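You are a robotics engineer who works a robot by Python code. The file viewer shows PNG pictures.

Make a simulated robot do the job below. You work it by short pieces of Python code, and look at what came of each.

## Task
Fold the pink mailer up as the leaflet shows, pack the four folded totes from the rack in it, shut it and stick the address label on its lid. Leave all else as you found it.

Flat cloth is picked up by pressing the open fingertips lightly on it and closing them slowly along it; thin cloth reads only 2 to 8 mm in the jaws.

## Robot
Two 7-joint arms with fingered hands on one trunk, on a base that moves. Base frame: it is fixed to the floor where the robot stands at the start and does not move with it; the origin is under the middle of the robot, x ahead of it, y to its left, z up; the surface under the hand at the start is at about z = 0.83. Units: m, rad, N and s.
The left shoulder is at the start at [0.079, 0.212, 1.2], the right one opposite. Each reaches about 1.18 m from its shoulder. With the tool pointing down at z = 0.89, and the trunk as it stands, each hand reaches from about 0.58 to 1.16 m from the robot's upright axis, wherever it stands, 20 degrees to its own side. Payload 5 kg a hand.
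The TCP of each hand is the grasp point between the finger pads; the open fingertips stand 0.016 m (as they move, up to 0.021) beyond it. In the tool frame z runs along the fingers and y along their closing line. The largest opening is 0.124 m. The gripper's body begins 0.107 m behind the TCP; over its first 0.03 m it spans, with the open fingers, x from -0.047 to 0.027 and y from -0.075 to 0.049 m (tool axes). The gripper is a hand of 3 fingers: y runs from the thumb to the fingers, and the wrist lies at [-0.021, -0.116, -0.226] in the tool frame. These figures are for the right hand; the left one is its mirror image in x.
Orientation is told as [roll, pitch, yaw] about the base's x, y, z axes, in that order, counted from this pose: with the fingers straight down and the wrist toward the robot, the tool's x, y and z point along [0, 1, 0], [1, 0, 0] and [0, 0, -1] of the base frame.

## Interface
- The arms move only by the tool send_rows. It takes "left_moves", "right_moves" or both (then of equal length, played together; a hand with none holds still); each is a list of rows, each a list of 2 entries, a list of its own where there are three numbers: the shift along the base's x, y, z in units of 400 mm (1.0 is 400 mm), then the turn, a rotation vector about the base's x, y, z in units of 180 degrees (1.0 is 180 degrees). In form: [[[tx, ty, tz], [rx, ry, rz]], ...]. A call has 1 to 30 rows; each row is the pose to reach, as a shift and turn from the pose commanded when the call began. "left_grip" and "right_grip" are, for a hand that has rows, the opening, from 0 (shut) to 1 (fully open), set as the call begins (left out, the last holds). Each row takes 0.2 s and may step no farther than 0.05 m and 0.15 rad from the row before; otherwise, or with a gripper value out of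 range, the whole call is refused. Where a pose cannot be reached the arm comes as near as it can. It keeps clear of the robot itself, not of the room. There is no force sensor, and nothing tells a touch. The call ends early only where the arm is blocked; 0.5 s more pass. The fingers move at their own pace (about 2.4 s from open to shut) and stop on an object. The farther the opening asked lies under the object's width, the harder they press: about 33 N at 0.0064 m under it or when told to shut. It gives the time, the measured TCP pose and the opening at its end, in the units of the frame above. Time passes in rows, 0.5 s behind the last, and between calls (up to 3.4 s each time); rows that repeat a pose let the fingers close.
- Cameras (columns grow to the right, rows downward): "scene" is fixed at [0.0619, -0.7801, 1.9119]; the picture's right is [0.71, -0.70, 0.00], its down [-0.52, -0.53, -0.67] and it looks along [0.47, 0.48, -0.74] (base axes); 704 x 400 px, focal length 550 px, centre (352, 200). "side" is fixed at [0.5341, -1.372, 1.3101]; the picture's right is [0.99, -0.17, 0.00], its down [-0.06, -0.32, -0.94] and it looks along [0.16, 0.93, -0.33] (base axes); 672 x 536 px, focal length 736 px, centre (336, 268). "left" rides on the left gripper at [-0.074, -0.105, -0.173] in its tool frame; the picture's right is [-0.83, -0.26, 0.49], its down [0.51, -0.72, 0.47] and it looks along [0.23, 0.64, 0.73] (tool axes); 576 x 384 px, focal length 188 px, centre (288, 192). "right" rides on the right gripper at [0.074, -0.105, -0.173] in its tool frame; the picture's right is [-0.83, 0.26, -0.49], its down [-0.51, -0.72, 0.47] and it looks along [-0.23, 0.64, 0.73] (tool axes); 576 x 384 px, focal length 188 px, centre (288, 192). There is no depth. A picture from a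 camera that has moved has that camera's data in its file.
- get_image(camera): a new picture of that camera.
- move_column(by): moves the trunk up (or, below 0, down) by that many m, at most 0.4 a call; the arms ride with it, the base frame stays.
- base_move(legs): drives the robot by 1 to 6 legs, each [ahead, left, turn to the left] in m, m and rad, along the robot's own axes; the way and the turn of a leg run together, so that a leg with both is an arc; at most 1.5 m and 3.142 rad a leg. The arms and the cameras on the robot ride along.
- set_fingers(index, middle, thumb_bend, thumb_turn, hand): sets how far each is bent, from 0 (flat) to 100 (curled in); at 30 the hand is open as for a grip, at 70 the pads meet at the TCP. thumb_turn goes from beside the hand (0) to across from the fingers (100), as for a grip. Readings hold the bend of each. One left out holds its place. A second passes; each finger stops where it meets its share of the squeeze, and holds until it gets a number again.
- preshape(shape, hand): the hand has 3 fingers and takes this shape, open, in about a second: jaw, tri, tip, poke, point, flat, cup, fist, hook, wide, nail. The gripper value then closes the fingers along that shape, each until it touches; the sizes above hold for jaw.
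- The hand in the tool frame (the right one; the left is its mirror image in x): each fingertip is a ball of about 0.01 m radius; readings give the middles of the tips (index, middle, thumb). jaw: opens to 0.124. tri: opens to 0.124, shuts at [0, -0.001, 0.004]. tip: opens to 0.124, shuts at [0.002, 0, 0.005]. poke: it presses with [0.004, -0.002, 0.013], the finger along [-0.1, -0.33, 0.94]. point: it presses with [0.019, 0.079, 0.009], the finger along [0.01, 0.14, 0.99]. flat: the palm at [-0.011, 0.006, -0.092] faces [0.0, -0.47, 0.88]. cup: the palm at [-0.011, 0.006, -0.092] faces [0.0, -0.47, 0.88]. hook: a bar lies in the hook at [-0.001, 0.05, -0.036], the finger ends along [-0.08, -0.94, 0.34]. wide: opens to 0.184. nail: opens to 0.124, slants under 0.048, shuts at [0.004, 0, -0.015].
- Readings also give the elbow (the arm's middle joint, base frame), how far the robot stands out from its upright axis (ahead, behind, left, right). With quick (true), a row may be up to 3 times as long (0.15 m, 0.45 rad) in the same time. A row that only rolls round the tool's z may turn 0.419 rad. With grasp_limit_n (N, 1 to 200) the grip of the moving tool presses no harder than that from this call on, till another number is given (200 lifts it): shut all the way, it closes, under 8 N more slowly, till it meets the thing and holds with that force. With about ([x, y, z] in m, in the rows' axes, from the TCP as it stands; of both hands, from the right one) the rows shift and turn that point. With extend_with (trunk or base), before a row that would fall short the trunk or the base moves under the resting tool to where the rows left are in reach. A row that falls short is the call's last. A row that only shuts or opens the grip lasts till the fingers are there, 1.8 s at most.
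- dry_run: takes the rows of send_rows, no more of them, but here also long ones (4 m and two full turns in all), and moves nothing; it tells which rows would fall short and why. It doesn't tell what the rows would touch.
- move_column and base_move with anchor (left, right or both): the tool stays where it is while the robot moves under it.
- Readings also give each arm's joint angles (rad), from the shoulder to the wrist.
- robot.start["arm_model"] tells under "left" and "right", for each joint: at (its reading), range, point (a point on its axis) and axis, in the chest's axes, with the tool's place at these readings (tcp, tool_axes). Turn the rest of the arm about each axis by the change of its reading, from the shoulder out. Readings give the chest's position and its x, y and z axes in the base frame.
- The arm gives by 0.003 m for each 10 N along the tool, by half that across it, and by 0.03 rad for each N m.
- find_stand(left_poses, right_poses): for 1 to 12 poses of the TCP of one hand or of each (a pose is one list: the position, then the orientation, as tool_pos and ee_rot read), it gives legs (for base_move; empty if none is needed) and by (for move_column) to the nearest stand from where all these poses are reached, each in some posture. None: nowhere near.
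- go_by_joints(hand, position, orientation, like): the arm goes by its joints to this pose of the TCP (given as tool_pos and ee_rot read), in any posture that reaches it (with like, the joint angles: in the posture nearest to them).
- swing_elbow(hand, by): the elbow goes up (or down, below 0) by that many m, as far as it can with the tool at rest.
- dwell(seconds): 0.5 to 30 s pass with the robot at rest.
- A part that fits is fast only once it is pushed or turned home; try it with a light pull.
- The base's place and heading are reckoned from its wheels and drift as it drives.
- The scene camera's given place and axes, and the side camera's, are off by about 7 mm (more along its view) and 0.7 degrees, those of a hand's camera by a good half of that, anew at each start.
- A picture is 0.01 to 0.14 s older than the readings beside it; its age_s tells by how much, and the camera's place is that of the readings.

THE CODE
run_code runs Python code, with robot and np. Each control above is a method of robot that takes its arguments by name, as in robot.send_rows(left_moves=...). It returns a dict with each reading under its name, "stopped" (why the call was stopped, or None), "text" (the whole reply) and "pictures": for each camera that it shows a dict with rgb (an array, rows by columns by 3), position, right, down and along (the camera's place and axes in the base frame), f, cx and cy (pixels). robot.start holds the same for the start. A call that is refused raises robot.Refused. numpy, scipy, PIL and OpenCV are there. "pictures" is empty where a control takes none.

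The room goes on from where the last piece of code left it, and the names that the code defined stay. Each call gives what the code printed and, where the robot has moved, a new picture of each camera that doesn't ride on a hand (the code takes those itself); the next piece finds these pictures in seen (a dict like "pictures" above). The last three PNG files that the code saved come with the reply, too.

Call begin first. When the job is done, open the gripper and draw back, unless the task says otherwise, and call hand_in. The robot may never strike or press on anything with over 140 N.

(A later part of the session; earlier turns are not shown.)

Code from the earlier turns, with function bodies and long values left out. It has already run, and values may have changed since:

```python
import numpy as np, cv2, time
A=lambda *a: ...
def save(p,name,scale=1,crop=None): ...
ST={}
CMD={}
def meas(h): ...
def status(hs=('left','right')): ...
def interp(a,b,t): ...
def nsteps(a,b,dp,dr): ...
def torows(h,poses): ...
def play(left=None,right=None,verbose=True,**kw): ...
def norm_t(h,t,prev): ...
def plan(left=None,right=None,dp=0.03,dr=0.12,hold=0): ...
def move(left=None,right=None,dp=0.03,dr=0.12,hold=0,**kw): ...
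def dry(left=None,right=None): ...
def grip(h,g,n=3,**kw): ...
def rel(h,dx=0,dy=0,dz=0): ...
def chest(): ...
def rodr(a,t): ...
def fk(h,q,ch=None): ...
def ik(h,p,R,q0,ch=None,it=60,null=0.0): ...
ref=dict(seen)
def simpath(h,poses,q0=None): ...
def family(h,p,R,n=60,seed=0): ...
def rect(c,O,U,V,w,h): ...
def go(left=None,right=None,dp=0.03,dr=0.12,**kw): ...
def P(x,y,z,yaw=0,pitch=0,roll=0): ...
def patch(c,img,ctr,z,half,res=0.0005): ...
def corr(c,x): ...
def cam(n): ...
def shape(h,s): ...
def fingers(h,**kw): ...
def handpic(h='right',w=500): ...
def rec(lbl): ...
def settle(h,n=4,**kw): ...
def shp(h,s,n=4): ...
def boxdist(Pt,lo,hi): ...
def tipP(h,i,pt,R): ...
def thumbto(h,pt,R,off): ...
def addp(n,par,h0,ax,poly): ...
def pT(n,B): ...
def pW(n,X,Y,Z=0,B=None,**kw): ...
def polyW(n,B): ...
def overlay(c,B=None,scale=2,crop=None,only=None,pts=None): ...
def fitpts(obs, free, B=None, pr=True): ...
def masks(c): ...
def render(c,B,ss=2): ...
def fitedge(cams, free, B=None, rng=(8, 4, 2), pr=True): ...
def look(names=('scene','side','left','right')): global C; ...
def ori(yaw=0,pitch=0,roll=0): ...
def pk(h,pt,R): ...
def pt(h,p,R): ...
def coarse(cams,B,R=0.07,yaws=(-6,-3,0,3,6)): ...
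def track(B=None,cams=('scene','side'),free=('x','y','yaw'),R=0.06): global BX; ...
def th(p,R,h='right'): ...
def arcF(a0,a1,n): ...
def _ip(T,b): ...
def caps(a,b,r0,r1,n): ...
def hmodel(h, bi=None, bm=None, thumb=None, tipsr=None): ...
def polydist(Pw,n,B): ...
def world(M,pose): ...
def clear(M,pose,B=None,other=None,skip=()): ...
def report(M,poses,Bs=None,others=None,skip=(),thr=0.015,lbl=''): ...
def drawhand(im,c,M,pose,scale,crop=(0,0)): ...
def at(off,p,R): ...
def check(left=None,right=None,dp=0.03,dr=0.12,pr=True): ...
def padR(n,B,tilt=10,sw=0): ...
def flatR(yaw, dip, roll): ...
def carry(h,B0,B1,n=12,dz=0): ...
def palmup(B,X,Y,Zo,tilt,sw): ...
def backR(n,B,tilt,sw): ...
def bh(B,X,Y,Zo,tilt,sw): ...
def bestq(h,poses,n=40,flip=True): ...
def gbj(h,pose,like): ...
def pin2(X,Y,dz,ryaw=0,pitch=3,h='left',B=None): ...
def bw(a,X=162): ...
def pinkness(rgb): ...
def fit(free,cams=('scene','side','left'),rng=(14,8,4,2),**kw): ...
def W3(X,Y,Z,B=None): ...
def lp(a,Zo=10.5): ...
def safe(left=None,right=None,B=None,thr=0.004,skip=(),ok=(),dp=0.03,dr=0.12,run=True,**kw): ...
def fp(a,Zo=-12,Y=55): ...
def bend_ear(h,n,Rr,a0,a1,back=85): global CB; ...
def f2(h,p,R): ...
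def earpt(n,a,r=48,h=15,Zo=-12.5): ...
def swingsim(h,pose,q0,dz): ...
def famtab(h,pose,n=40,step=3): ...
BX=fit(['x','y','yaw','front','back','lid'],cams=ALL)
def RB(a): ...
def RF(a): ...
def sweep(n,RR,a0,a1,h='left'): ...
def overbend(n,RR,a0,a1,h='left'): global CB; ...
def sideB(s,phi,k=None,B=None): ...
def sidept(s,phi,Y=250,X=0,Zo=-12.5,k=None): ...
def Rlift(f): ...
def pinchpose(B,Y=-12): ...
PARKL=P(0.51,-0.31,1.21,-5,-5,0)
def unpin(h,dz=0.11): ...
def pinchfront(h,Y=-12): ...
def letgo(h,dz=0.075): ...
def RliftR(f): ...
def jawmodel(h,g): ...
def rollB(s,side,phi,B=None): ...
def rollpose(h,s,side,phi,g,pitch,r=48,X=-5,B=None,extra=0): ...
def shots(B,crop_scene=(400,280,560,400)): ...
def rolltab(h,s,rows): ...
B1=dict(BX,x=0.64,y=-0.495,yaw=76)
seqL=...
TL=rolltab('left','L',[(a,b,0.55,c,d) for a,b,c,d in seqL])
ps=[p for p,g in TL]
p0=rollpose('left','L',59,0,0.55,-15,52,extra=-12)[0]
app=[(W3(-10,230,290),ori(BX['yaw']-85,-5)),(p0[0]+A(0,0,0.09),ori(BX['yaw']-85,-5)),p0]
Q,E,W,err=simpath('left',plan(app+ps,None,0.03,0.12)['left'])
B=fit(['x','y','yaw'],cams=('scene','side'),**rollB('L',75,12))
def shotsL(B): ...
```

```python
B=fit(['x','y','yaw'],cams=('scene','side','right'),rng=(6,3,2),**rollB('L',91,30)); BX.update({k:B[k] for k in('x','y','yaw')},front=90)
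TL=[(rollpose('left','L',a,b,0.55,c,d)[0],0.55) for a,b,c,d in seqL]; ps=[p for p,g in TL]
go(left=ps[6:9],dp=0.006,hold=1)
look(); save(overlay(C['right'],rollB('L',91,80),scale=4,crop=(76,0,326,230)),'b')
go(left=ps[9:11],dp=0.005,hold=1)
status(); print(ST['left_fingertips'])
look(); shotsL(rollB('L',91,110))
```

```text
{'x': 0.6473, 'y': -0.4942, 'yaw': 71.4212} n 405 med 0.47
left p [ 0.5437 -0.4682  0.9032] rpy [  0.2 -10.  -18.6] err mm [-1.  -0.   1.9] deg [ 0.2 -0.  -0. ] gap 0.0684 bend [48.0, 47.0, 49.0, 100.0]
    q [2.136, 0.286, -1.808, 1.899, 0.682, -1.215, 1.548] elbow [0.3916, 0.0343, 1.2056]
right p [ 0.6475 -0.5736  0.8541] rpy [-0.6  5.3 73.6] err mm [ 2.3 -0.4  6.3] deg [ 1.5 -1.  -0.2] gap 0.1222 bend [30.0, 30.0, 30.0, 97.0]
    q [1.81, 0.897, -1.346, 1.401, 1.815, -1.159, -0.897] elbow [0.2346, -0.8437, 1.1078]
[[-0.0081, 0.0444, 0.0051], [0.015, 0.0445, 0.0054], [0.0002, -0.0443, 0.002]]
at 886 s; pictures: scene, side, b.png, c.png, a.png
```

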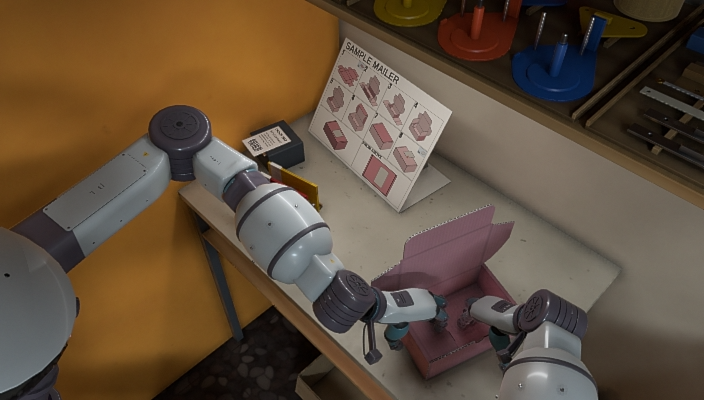

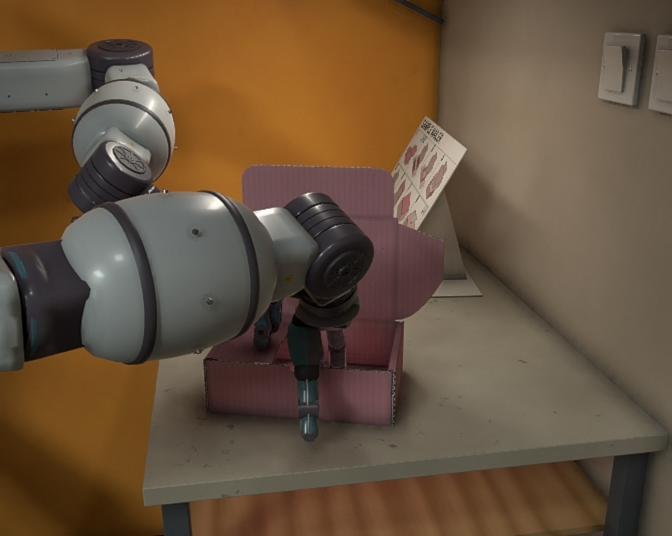

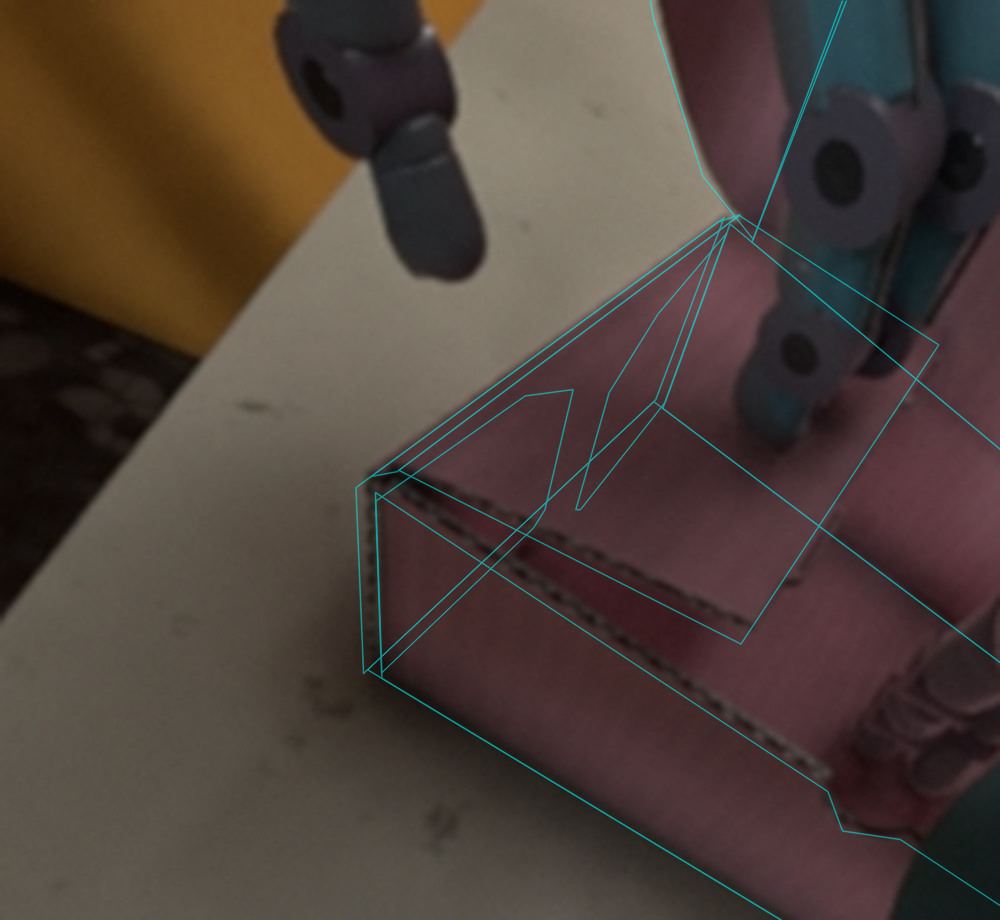

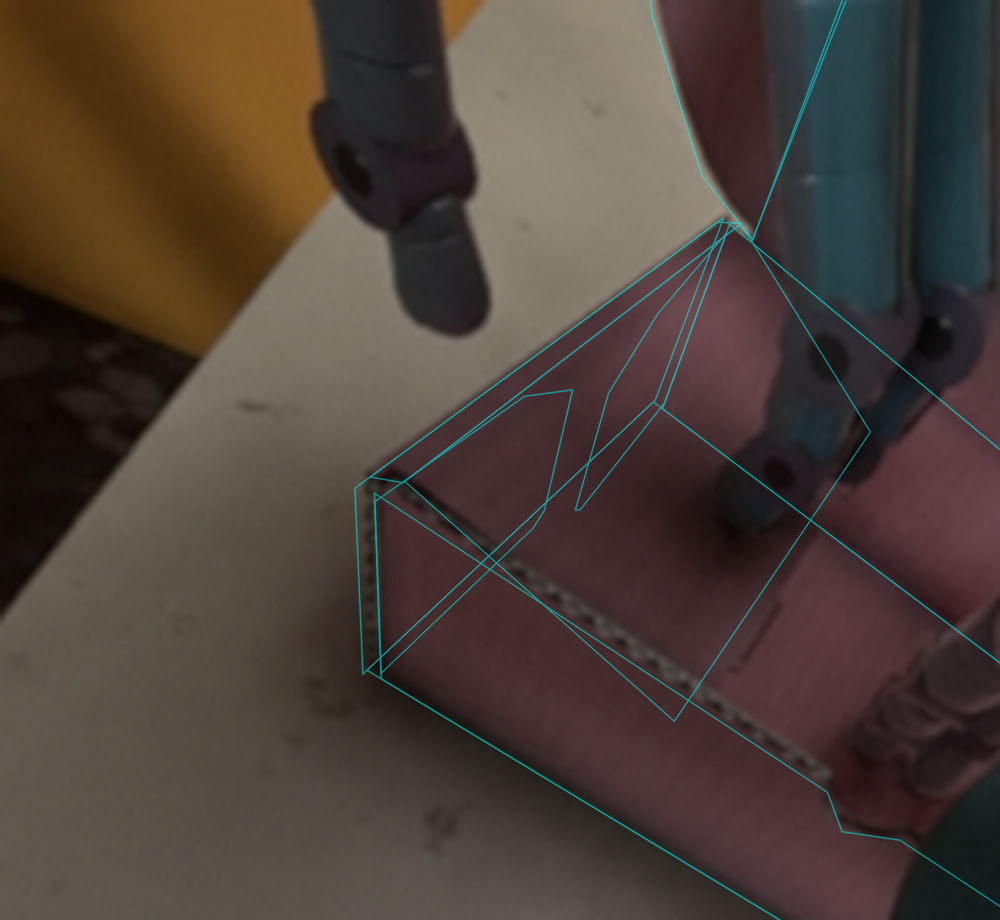

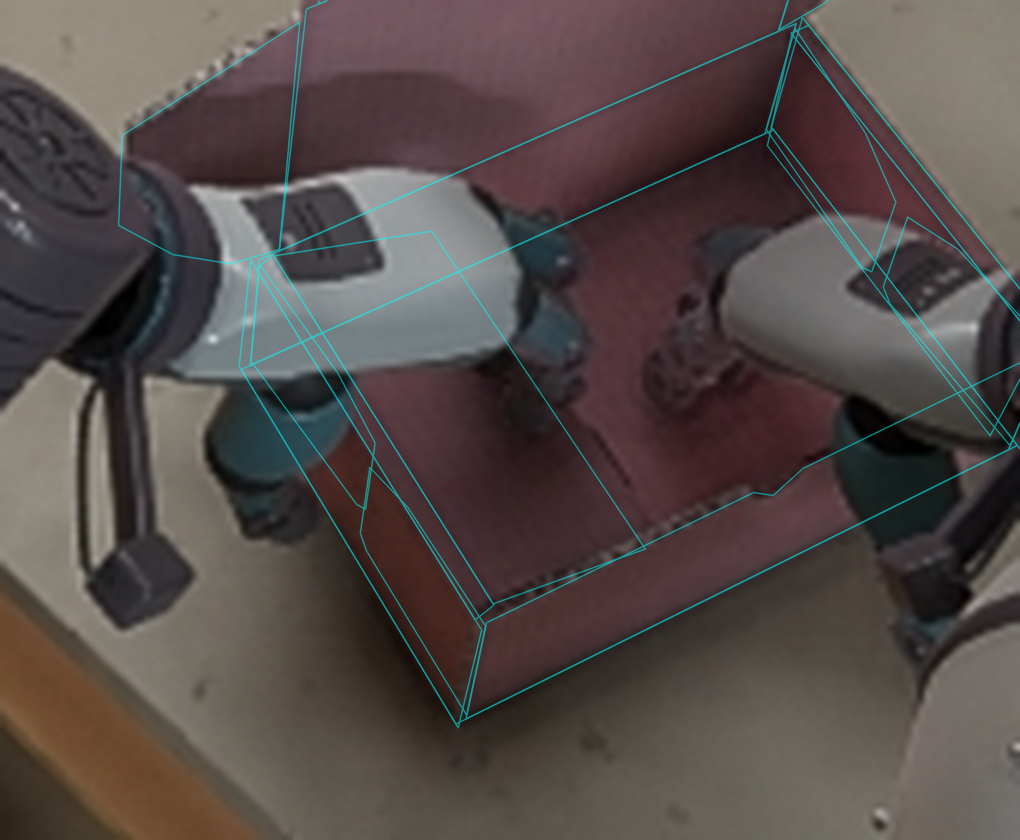

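```python
BX.update(x=0.6485,y=-0.4928,yaw=71.1)
T=rolltab('left','L',[(91,122,0.55,-5,48),(90,135,0.55,0,48),(90,142,0.45,0,47),(90,150,0.36,0,46),(90,158,0.28,0,45),(90,166,0.22,0,44),(90,173,0.16,0,43),(90,180,0.11,0,42)])
go(left=[T[0][0],T[1][0]],dp=0.005,hold=1)
for p,g in T[2:]:
    move(left=[p],dp=0.003,hold=2,left_grip=g,grasp_limit_n=30)
    print(g,ST['left_finger_gap'],np.array(ST['left_fingertips'])[:,1],((meas('left')[0]-p[0])*1000).round(1))
grip('left',0,grasp_limit_n=30); print(ST['left_finger_gap'],np.array(ST['left_fingertips'])[:,1],((meas('left')[0]-p[0])*1000).round(1))
look(); save(C['right'],'b',4,(76,0,326,230))
grip('left',0.2); grip('left',0.55)
look(); shotsL(rollB('L',90,180)); save(C['right'],'c',4,(76,0,326,230))
```

```text
91 122 0.55 mtip -12.0 tcp s,z 11.0 62.0 thumb -33.0 55.0 | 
90 135 0.55 mtip -12.0 tcp s,z 6.0 56.0 thumb -38.0 53.0 | 
90 142 0.45 mtip -12.5 tcp s,z 9.0 51.0 thumb -30.0 48.0 | sideL 15(t2); stripL 15(t2)
90 150 0.36 mtip -12.0 tcp s,z 9.0 46.0 thumb -24.0 43.0 | sideL 9(t2); stripL 11(t2)
90 158 0.28 mtip -12.5 tcp s,z 10.0 42.0 thumb -18.0 39.0 | sideL 5(t2); stripL 8(t2)
90 166 0.22 mtip -12.5 tcp s,z 8.0 39.0 thumb -16.0 36.0 | sideL 3(ttip); stripL 9(t2)
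90 173 0.16 mtip -12.0 tcp s,z 6.0 37.0 thumb -15.0 34.0 | sideL 2(ttip); stripL 9(t2)
90 180 0.11 itip -12.0 tcp s,z 4.0 36.0 thumb -13.0 33.0 | sideL 0(ttip); stripL 10(t2)
0.45 0.0559 [ 0.0369  0.0407 -0.0364] [ 0.5 -1.4  1.6]
0.36 0.0442 [ 0.0335  0.0333 -0.0278] [1.3 0.3 0.9]
0.28 0.0393 [ 0.0292  0.0295 -0.0253] [1.2 0.4 1.2]
0.22 0.0299 [ 0.0241  0.0252 -0.0212] [-1.3  0.  -1.1]
0.16 0.0218 [ 0.0212  0.0218 -0.0157] [-0.9  0.4  1.4]
0.11 0.0201 [ 0.0203  0.0202 -0.0151] [0.7 0.  2.9]
0.0201 [ 0.0203  0.0202 -0.0151] [0.7 0.  2.9]
at 900 s; pictures: scene, side, b.png, a.png, c.png
```

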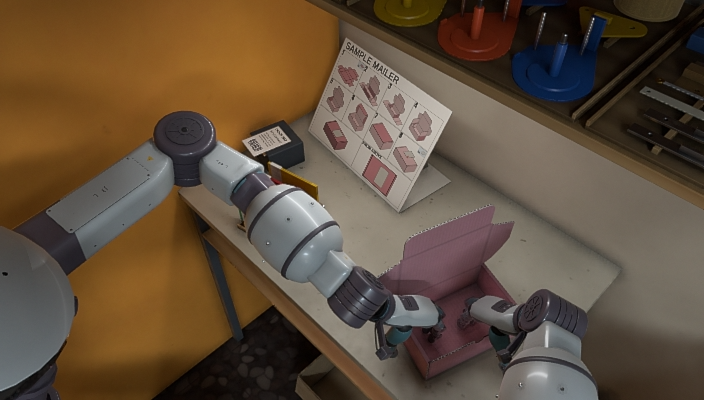

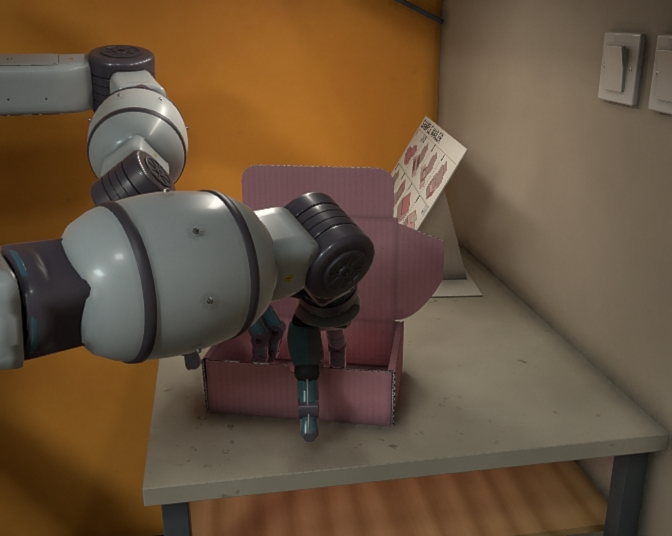

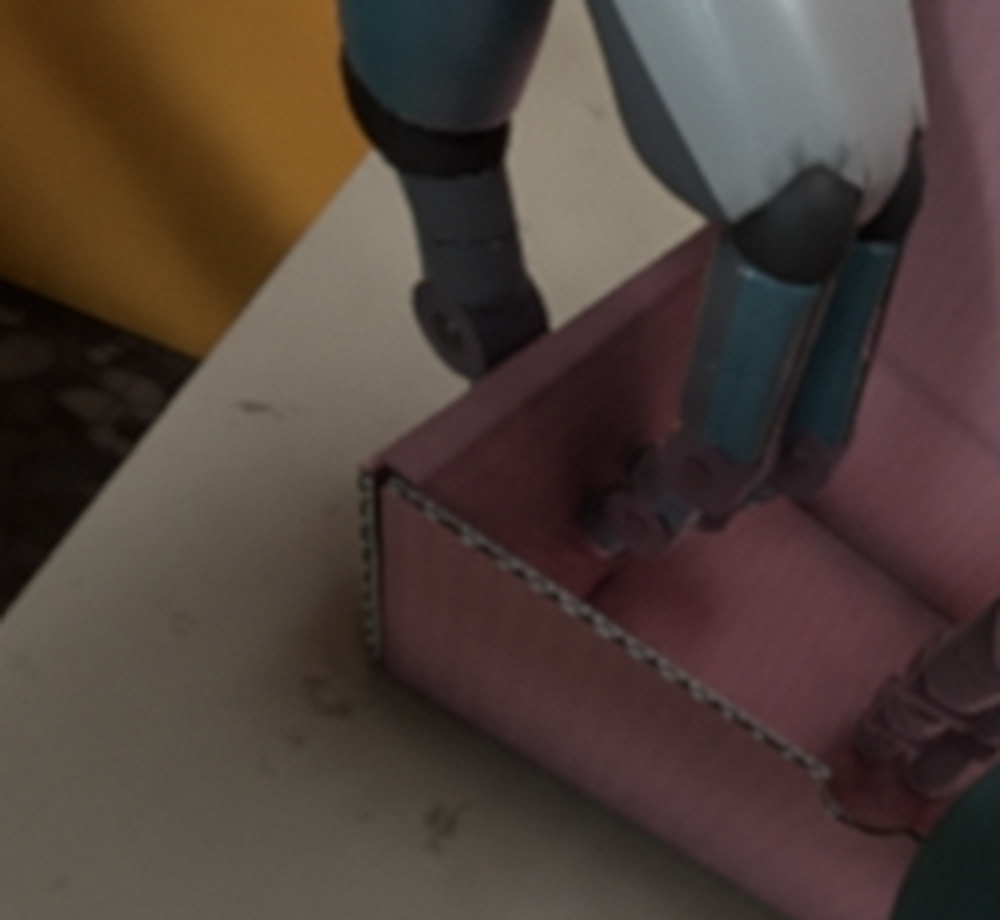

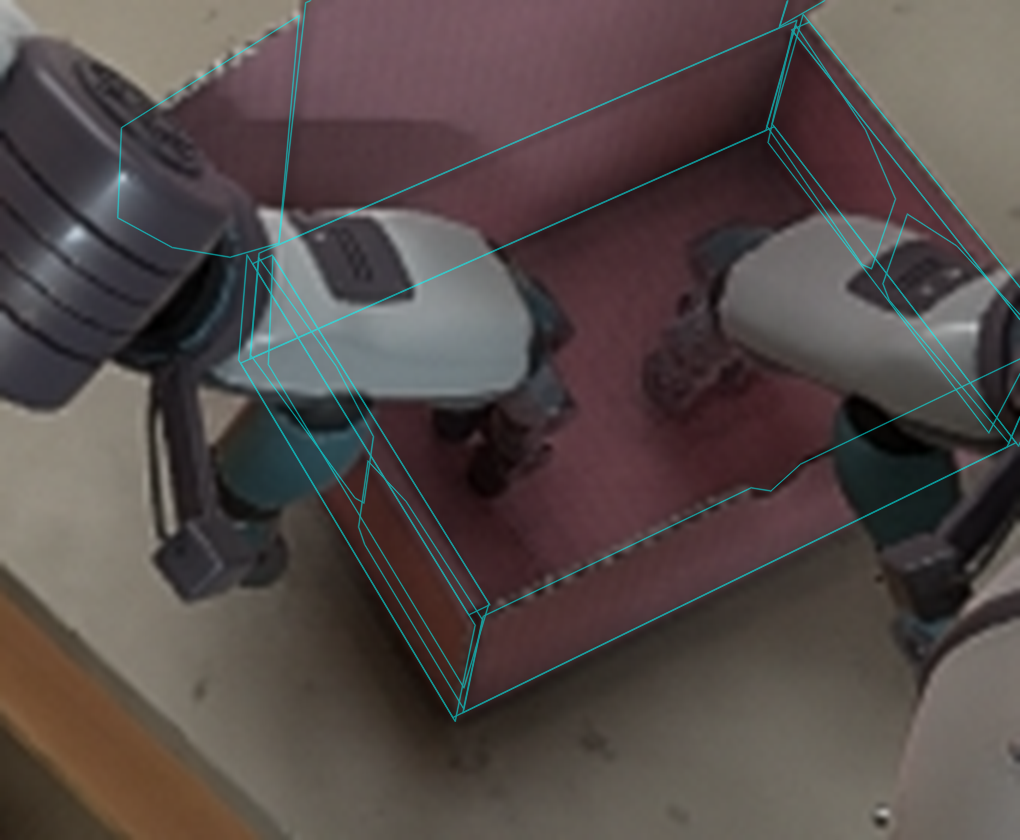

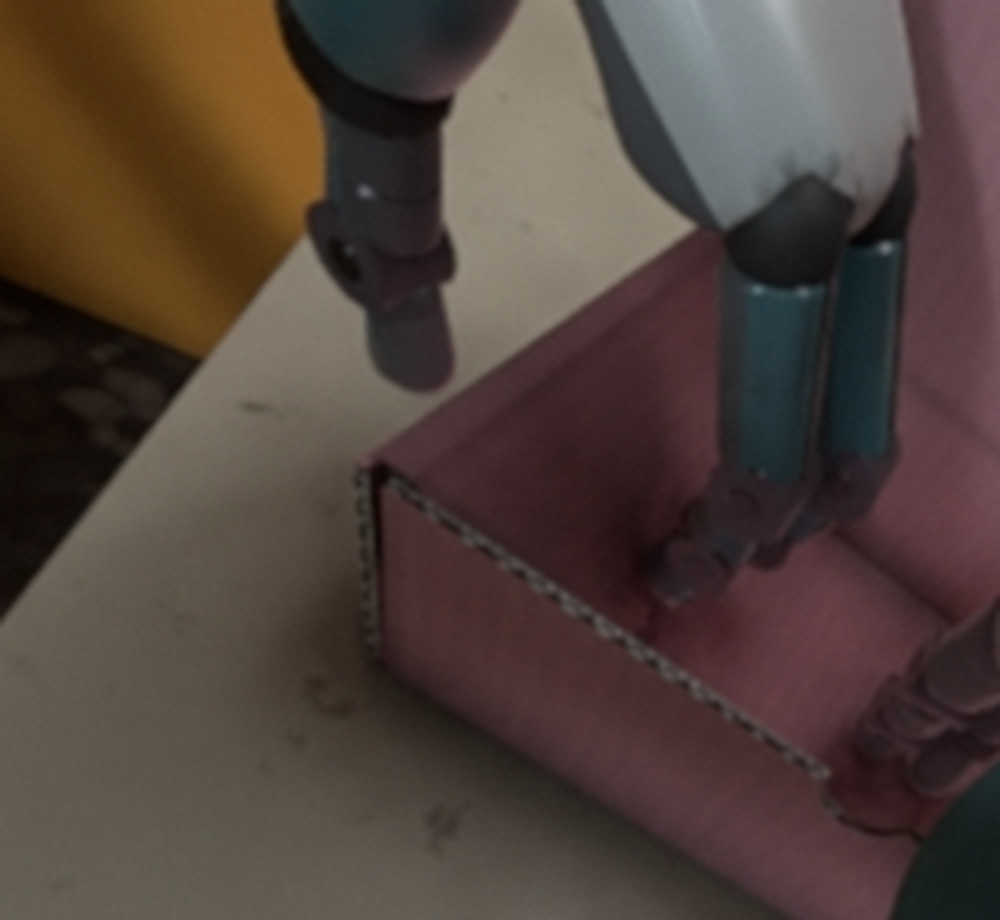

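```python
Rq=ori(BX['yaw']-90,0)
def sq(s,z,X=-2): return (W3(X,119-s,z),Rq)
move(left=[sq(6,36)],dp=0.003,hold=3,left_grip=0.27,grasp_limit_n=200)
print(ST['left_finger_gap'],np.array(ST['left_fingertips'])[:,1])
move(left=[sq(5,21)],dp=0.003,hold=1)
move(left=[sq(4,24)],dp=0.003,hold=1)
print(ST['left_finger_gap'],np.array(ST['left_fingertips'])[:,1],((meas('left')[0]-CMD['left'][0])*1000).round(1))
grip('left',0); print(ST['left_finger_gap'],np.array(ST['left_fingertips'])[:,1],((meas('left')[0]-CMD['left'][0])*1000).round(1))
look(); save(C['right'],'b',4,(76,0,326,230)); save(overlay(C['right'],rollB('L',90,180),scale=4,crop=(76,0,326,230)),'c')
```

```text
0.0471 [ 0.0352  0.0343 -0.0293]
0.0346 [ 0.027   0.0275 -0.0268] [ 0.8 -0.3 -0.9]
0.017 [ 0.0183  0.0186 -0.0063] [-3.   0.3 -2. ]
at 907 s; pictures: scene, side, b.png, c.png
```

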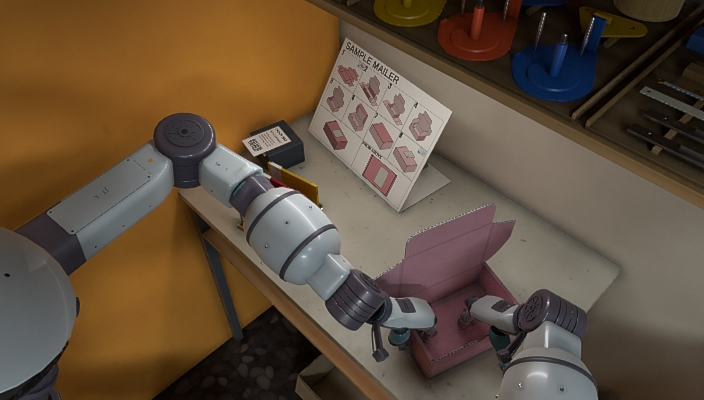

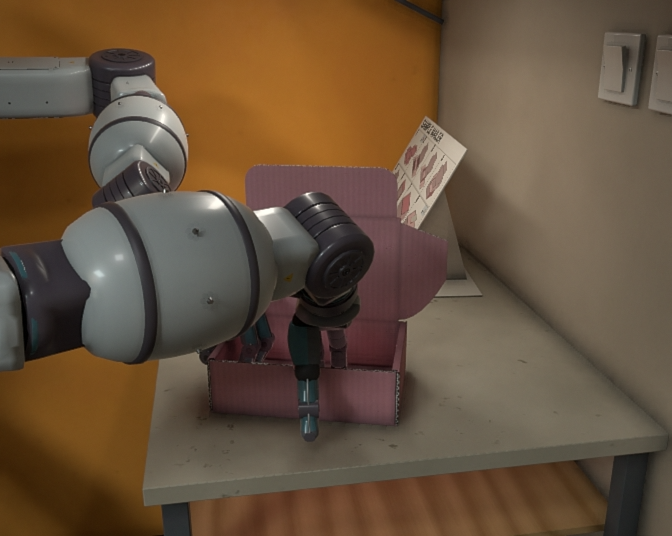

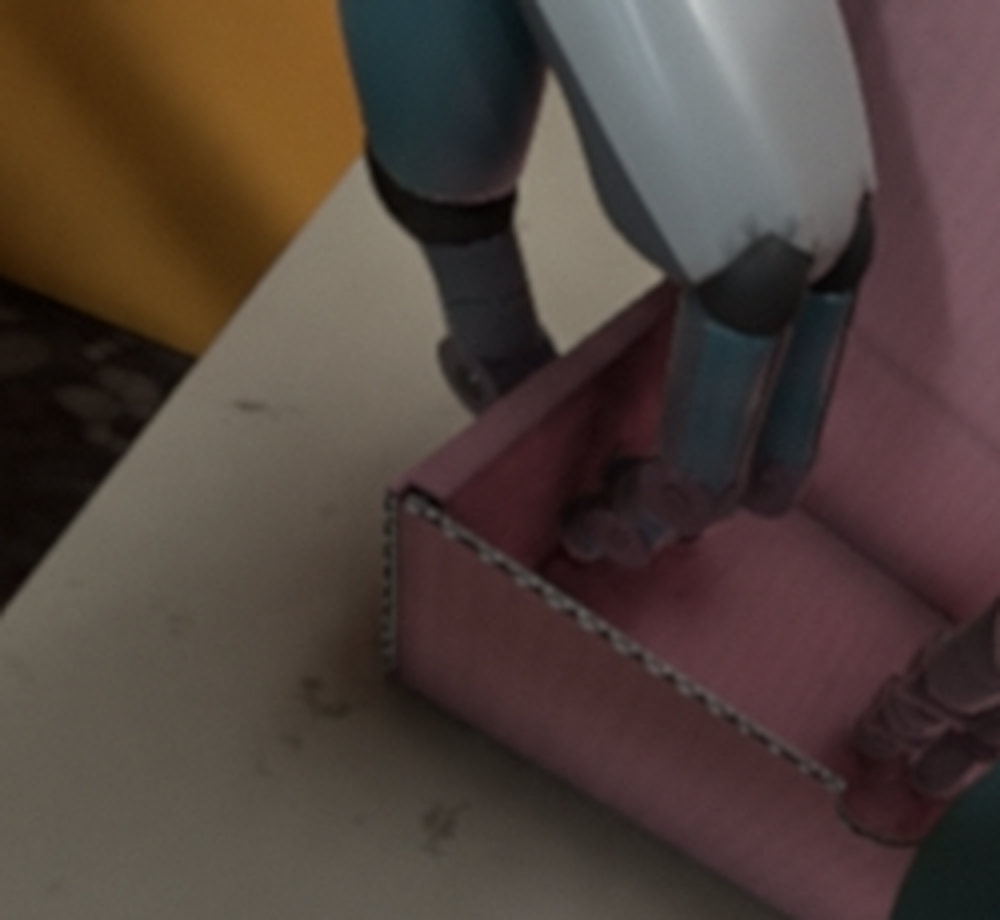

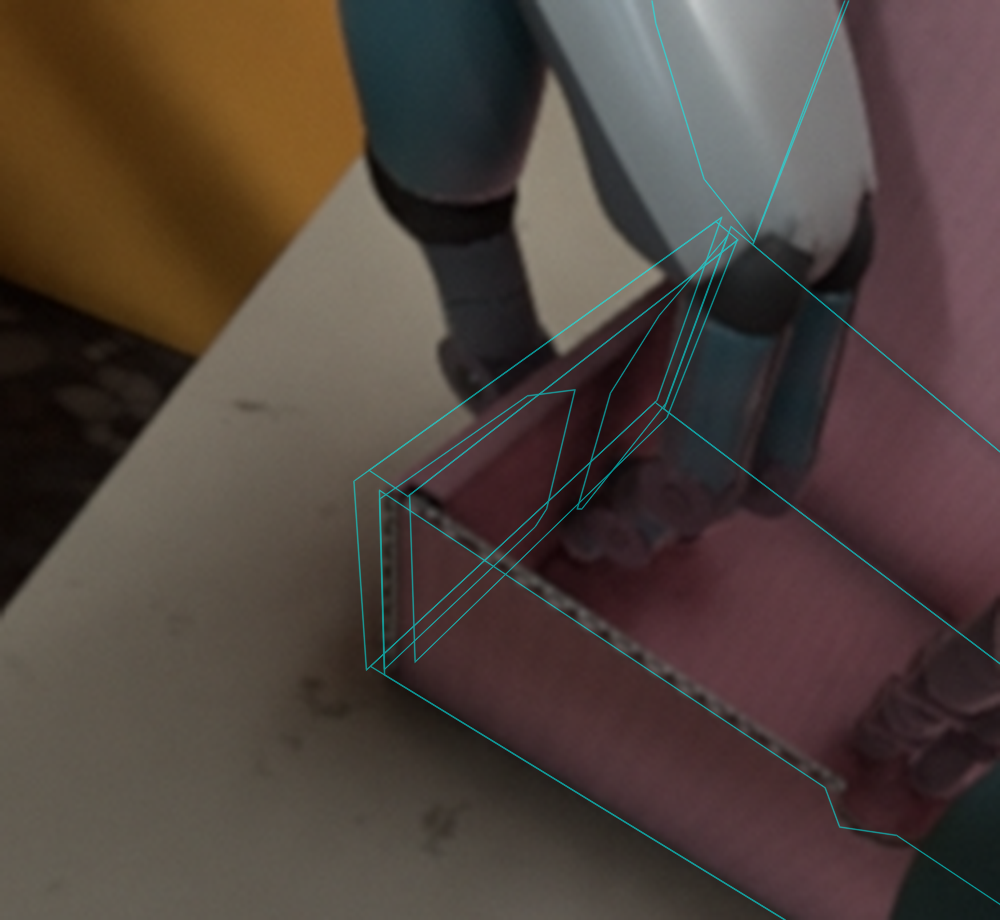

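```python
grip('left',0.2); grip('left',0.55)
look(); save(C['right'],'b',4,(76,0,326,230)); save(C['scene'],'a',6,(350,260,520,400))
```

```text
at 910 s; pictures: scene, side, b.png, a.png
```

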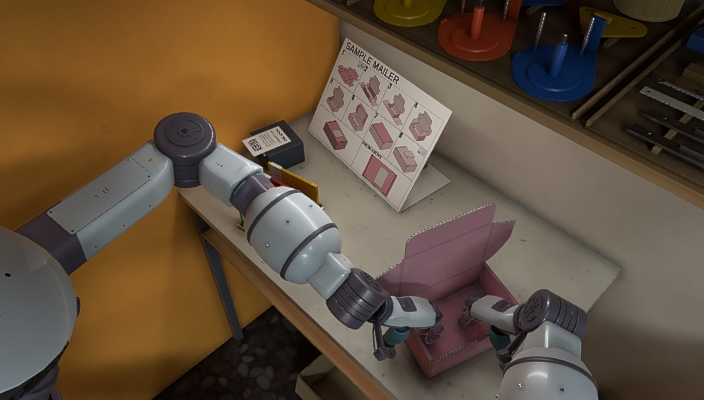

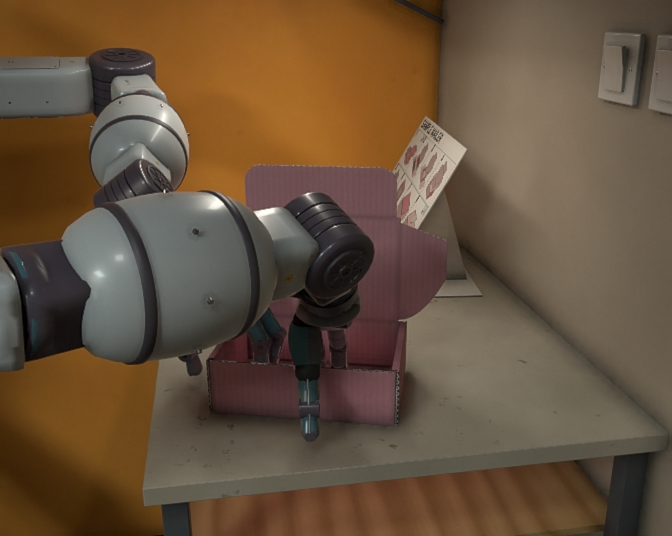

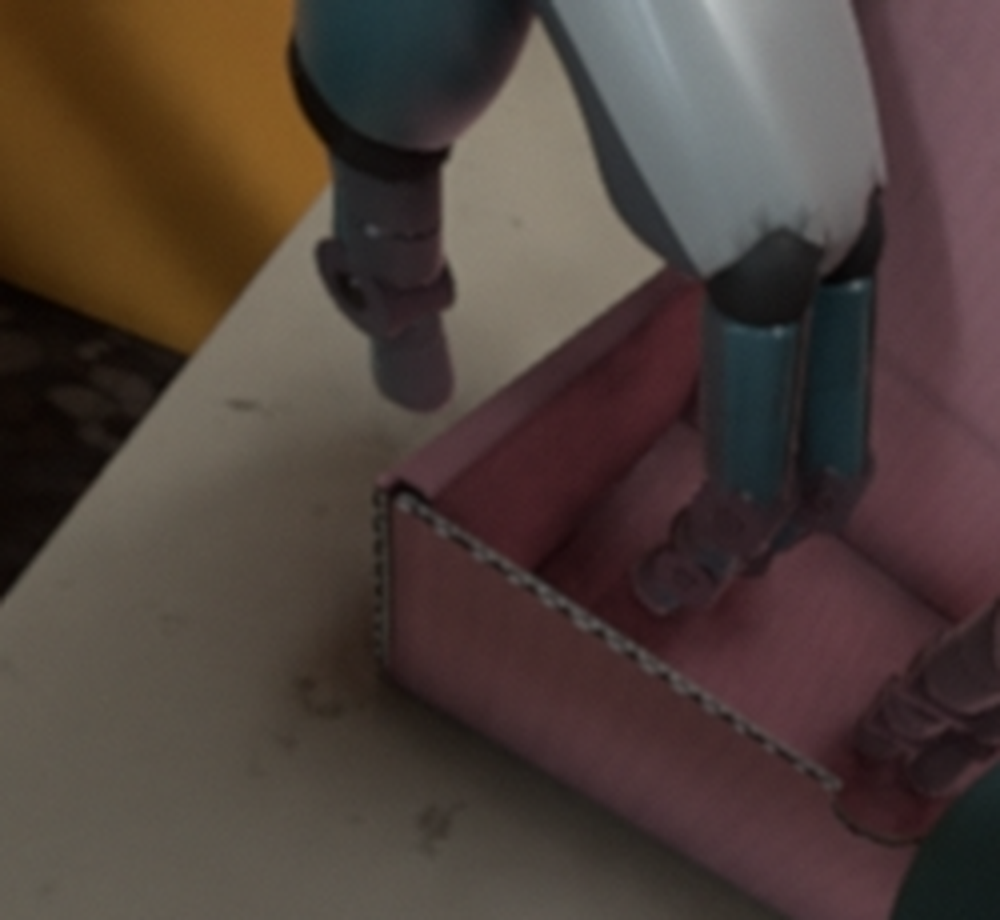

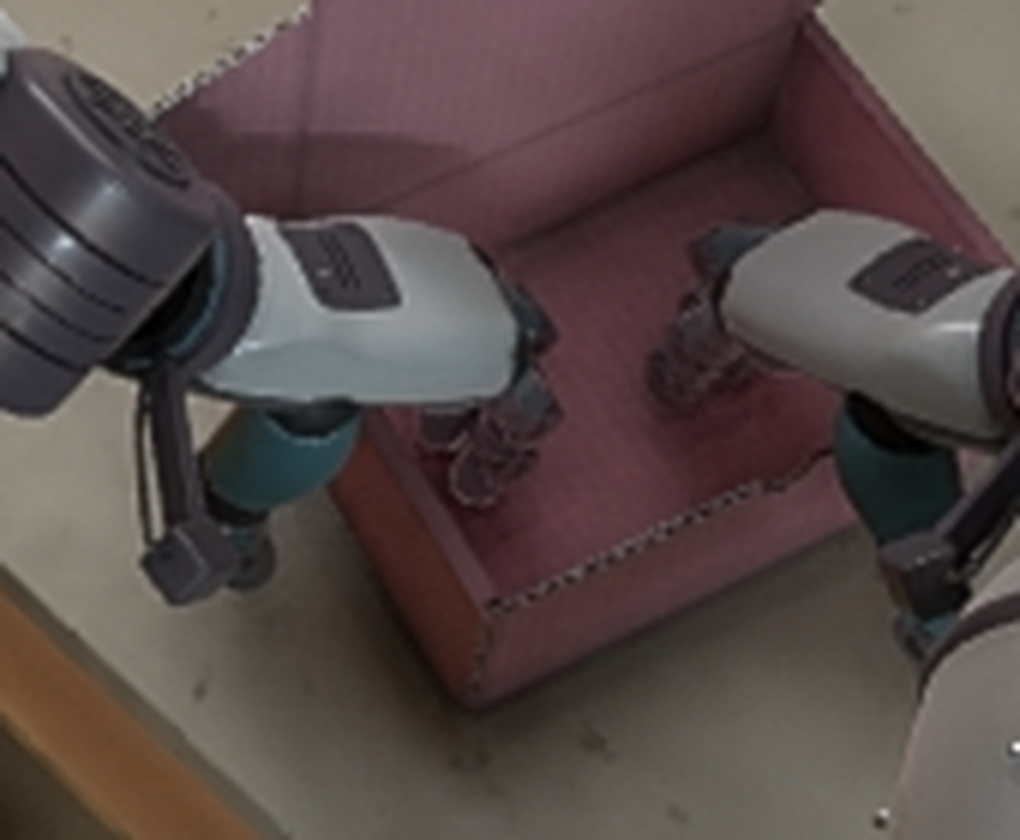

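```python
BX.update(sideL=90,stripL=90,innerL=90,earBL=90,earFL=90,earBR=90,earFR=90)
go(left=rel('left',0,0,0.09),dp=0.015)
unpin('right',0.12)
safe(left=[(W3(-10,190,230),ori(BX['yaw']-85,-3)),P(0.48,-0.33,1.12,-5,-3,0)])
look()
B=fit(['x','y','yaw','front','back','lid','sideR','sideL'],cams=('scene','side','left','right'),rng=(8,4,2))
save(overlay(C['left'],B,scale=2),'c'); save(C['right'],'b',2); save(C['scene'],'a',6,(215,110,345,260))
status()
```

```text
left all clear
{'x': 0.6504, 'y': -0.4947, 'yaw': 71.1972, 'front': 92.1241, 'back': 87.6168, 'lid': 4.2873, 'sideR': 90.171, 'sideL': 91.6084} n 711 med 0.38
left p [ 0.4789 -0.3303  1.1219] rpy [-0.2 -3.  -5. ] err mm [-1.1 -0.3  1.9] deg [-0.2 -0.   0. ] gap 0.0671 bend [48.0, 48.0, 49.0, 100.0]
    q [2.429, 0.539, -1.59, 2.129, 1.196, -1.506, 1.529] elbow [0.3278, 0.1434, 1.3397]
right p [ 0.6462 -0.5737  0.967 ] rpy [ 0.2  7.3 74. ] err mm [ 1.  -0.5 -0.8] deg [-0.2  0.2  0.1] gap 0.1219 bend [30.0, 30.0, 30.0, 97.0]
    q [1.946, 0.895, -1.319, 1.422, 1.829, -1.323, -0.808] elbow [0.2421, -0.8496, 1.1555]
at 918 s; pictures: scene, side, c.png, b.png, a.png
```

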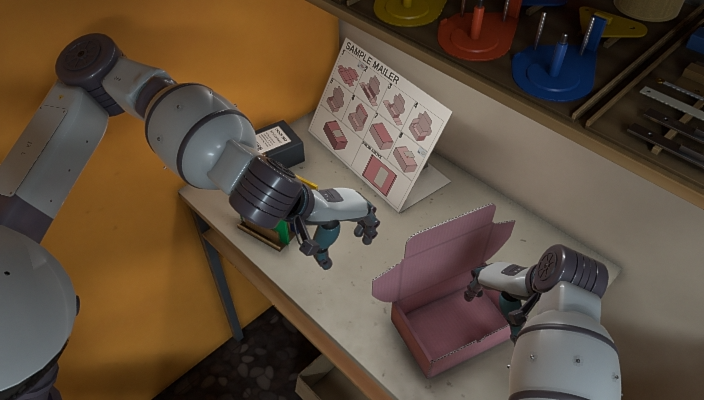

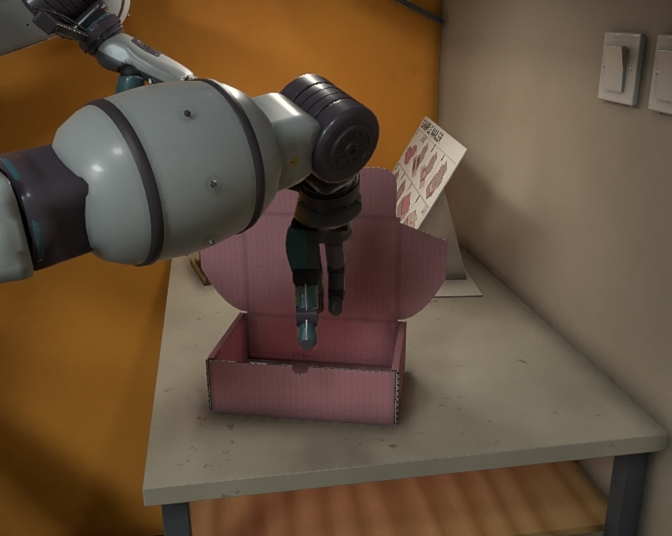

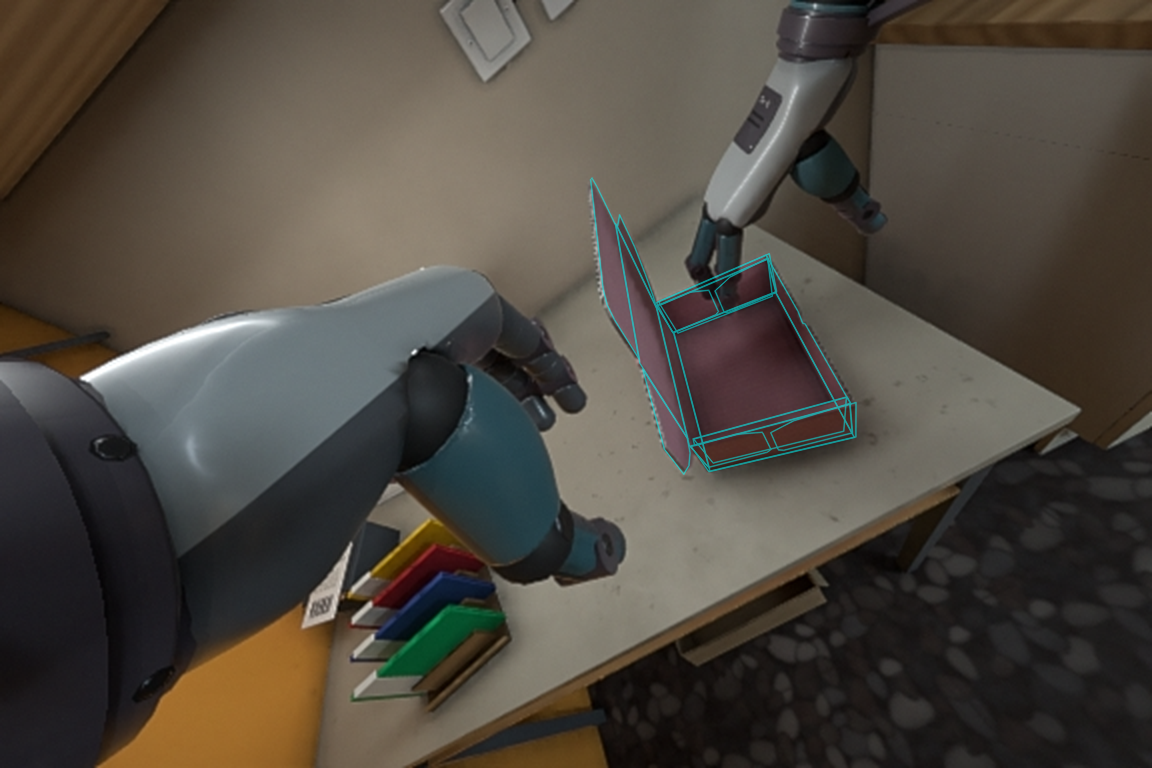

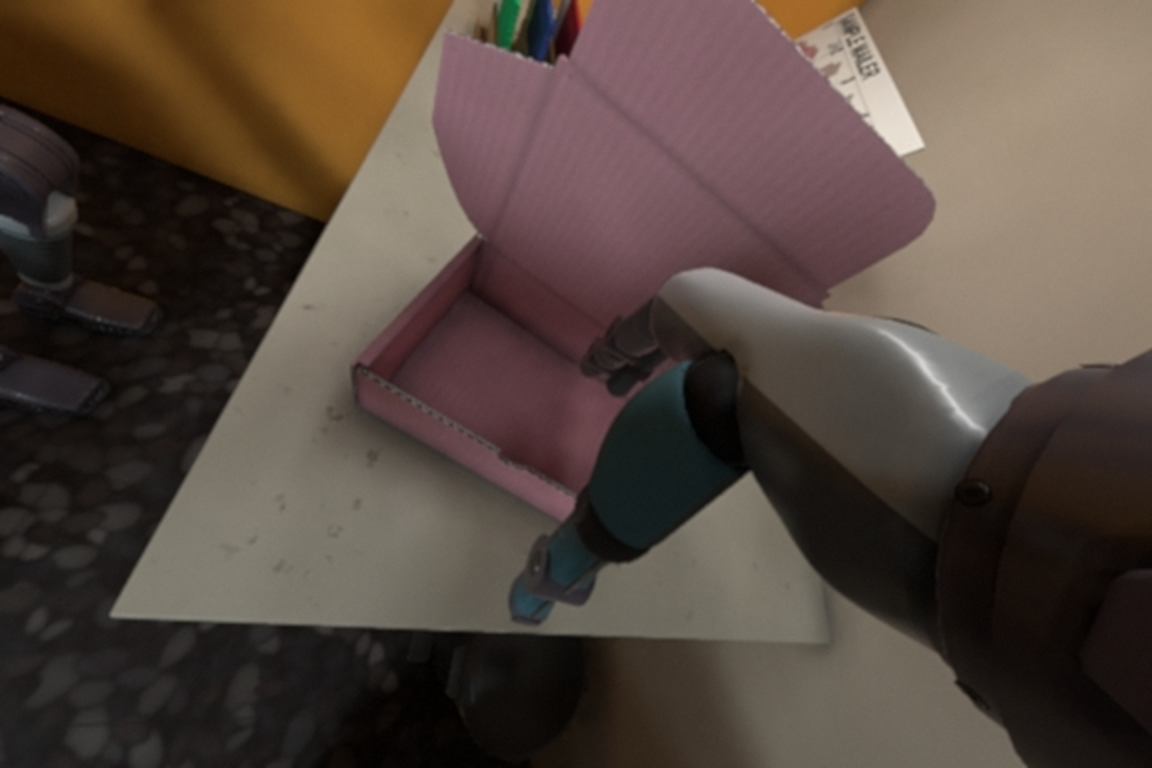

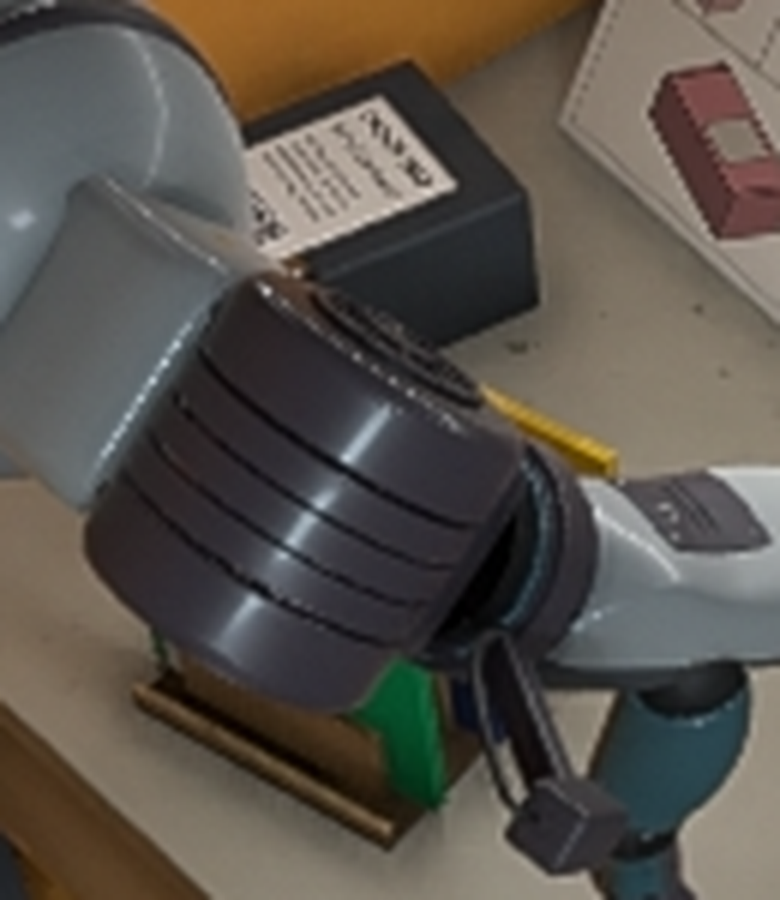

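```python
BX.update(x=B['x'],y=B['y'],yaw=B['yaw'],front=90,back=90,lid=1)
safe(left=[PARKL])
pinchfront('right')
B1=dict(BX,x=0.63,y=-0.43,yaw=8)
go(right=carry('right',BX,B1,n=14),dp=0.012,dr=0.08,hold=1)
BX.update(B1)
letgo('right',0.09)
go(right=[P(0.50,-0.60,1.02,20,0,0)])
look()
B=fit(['x','y','yaw','front','back','lid'],cams=('scene','side','left','right'))
save(overlay(C['left'],B,scale=2),'c'); save(C['side'],'b',7,(180,190,320,300)); save(ref['scene'],'a',8,(215,140,345,260))
```

```text
left all clear
right all clear
right all clear
{'x': 0.624, 'y': -0.4313, 'yaw': 8.9587, 'front': 97.0877, 'back': 88.83, 'lid': 2.9998} n 843 med 0.62
at 935 s; pictures: scene, side, c.png, b.png, a.png
```

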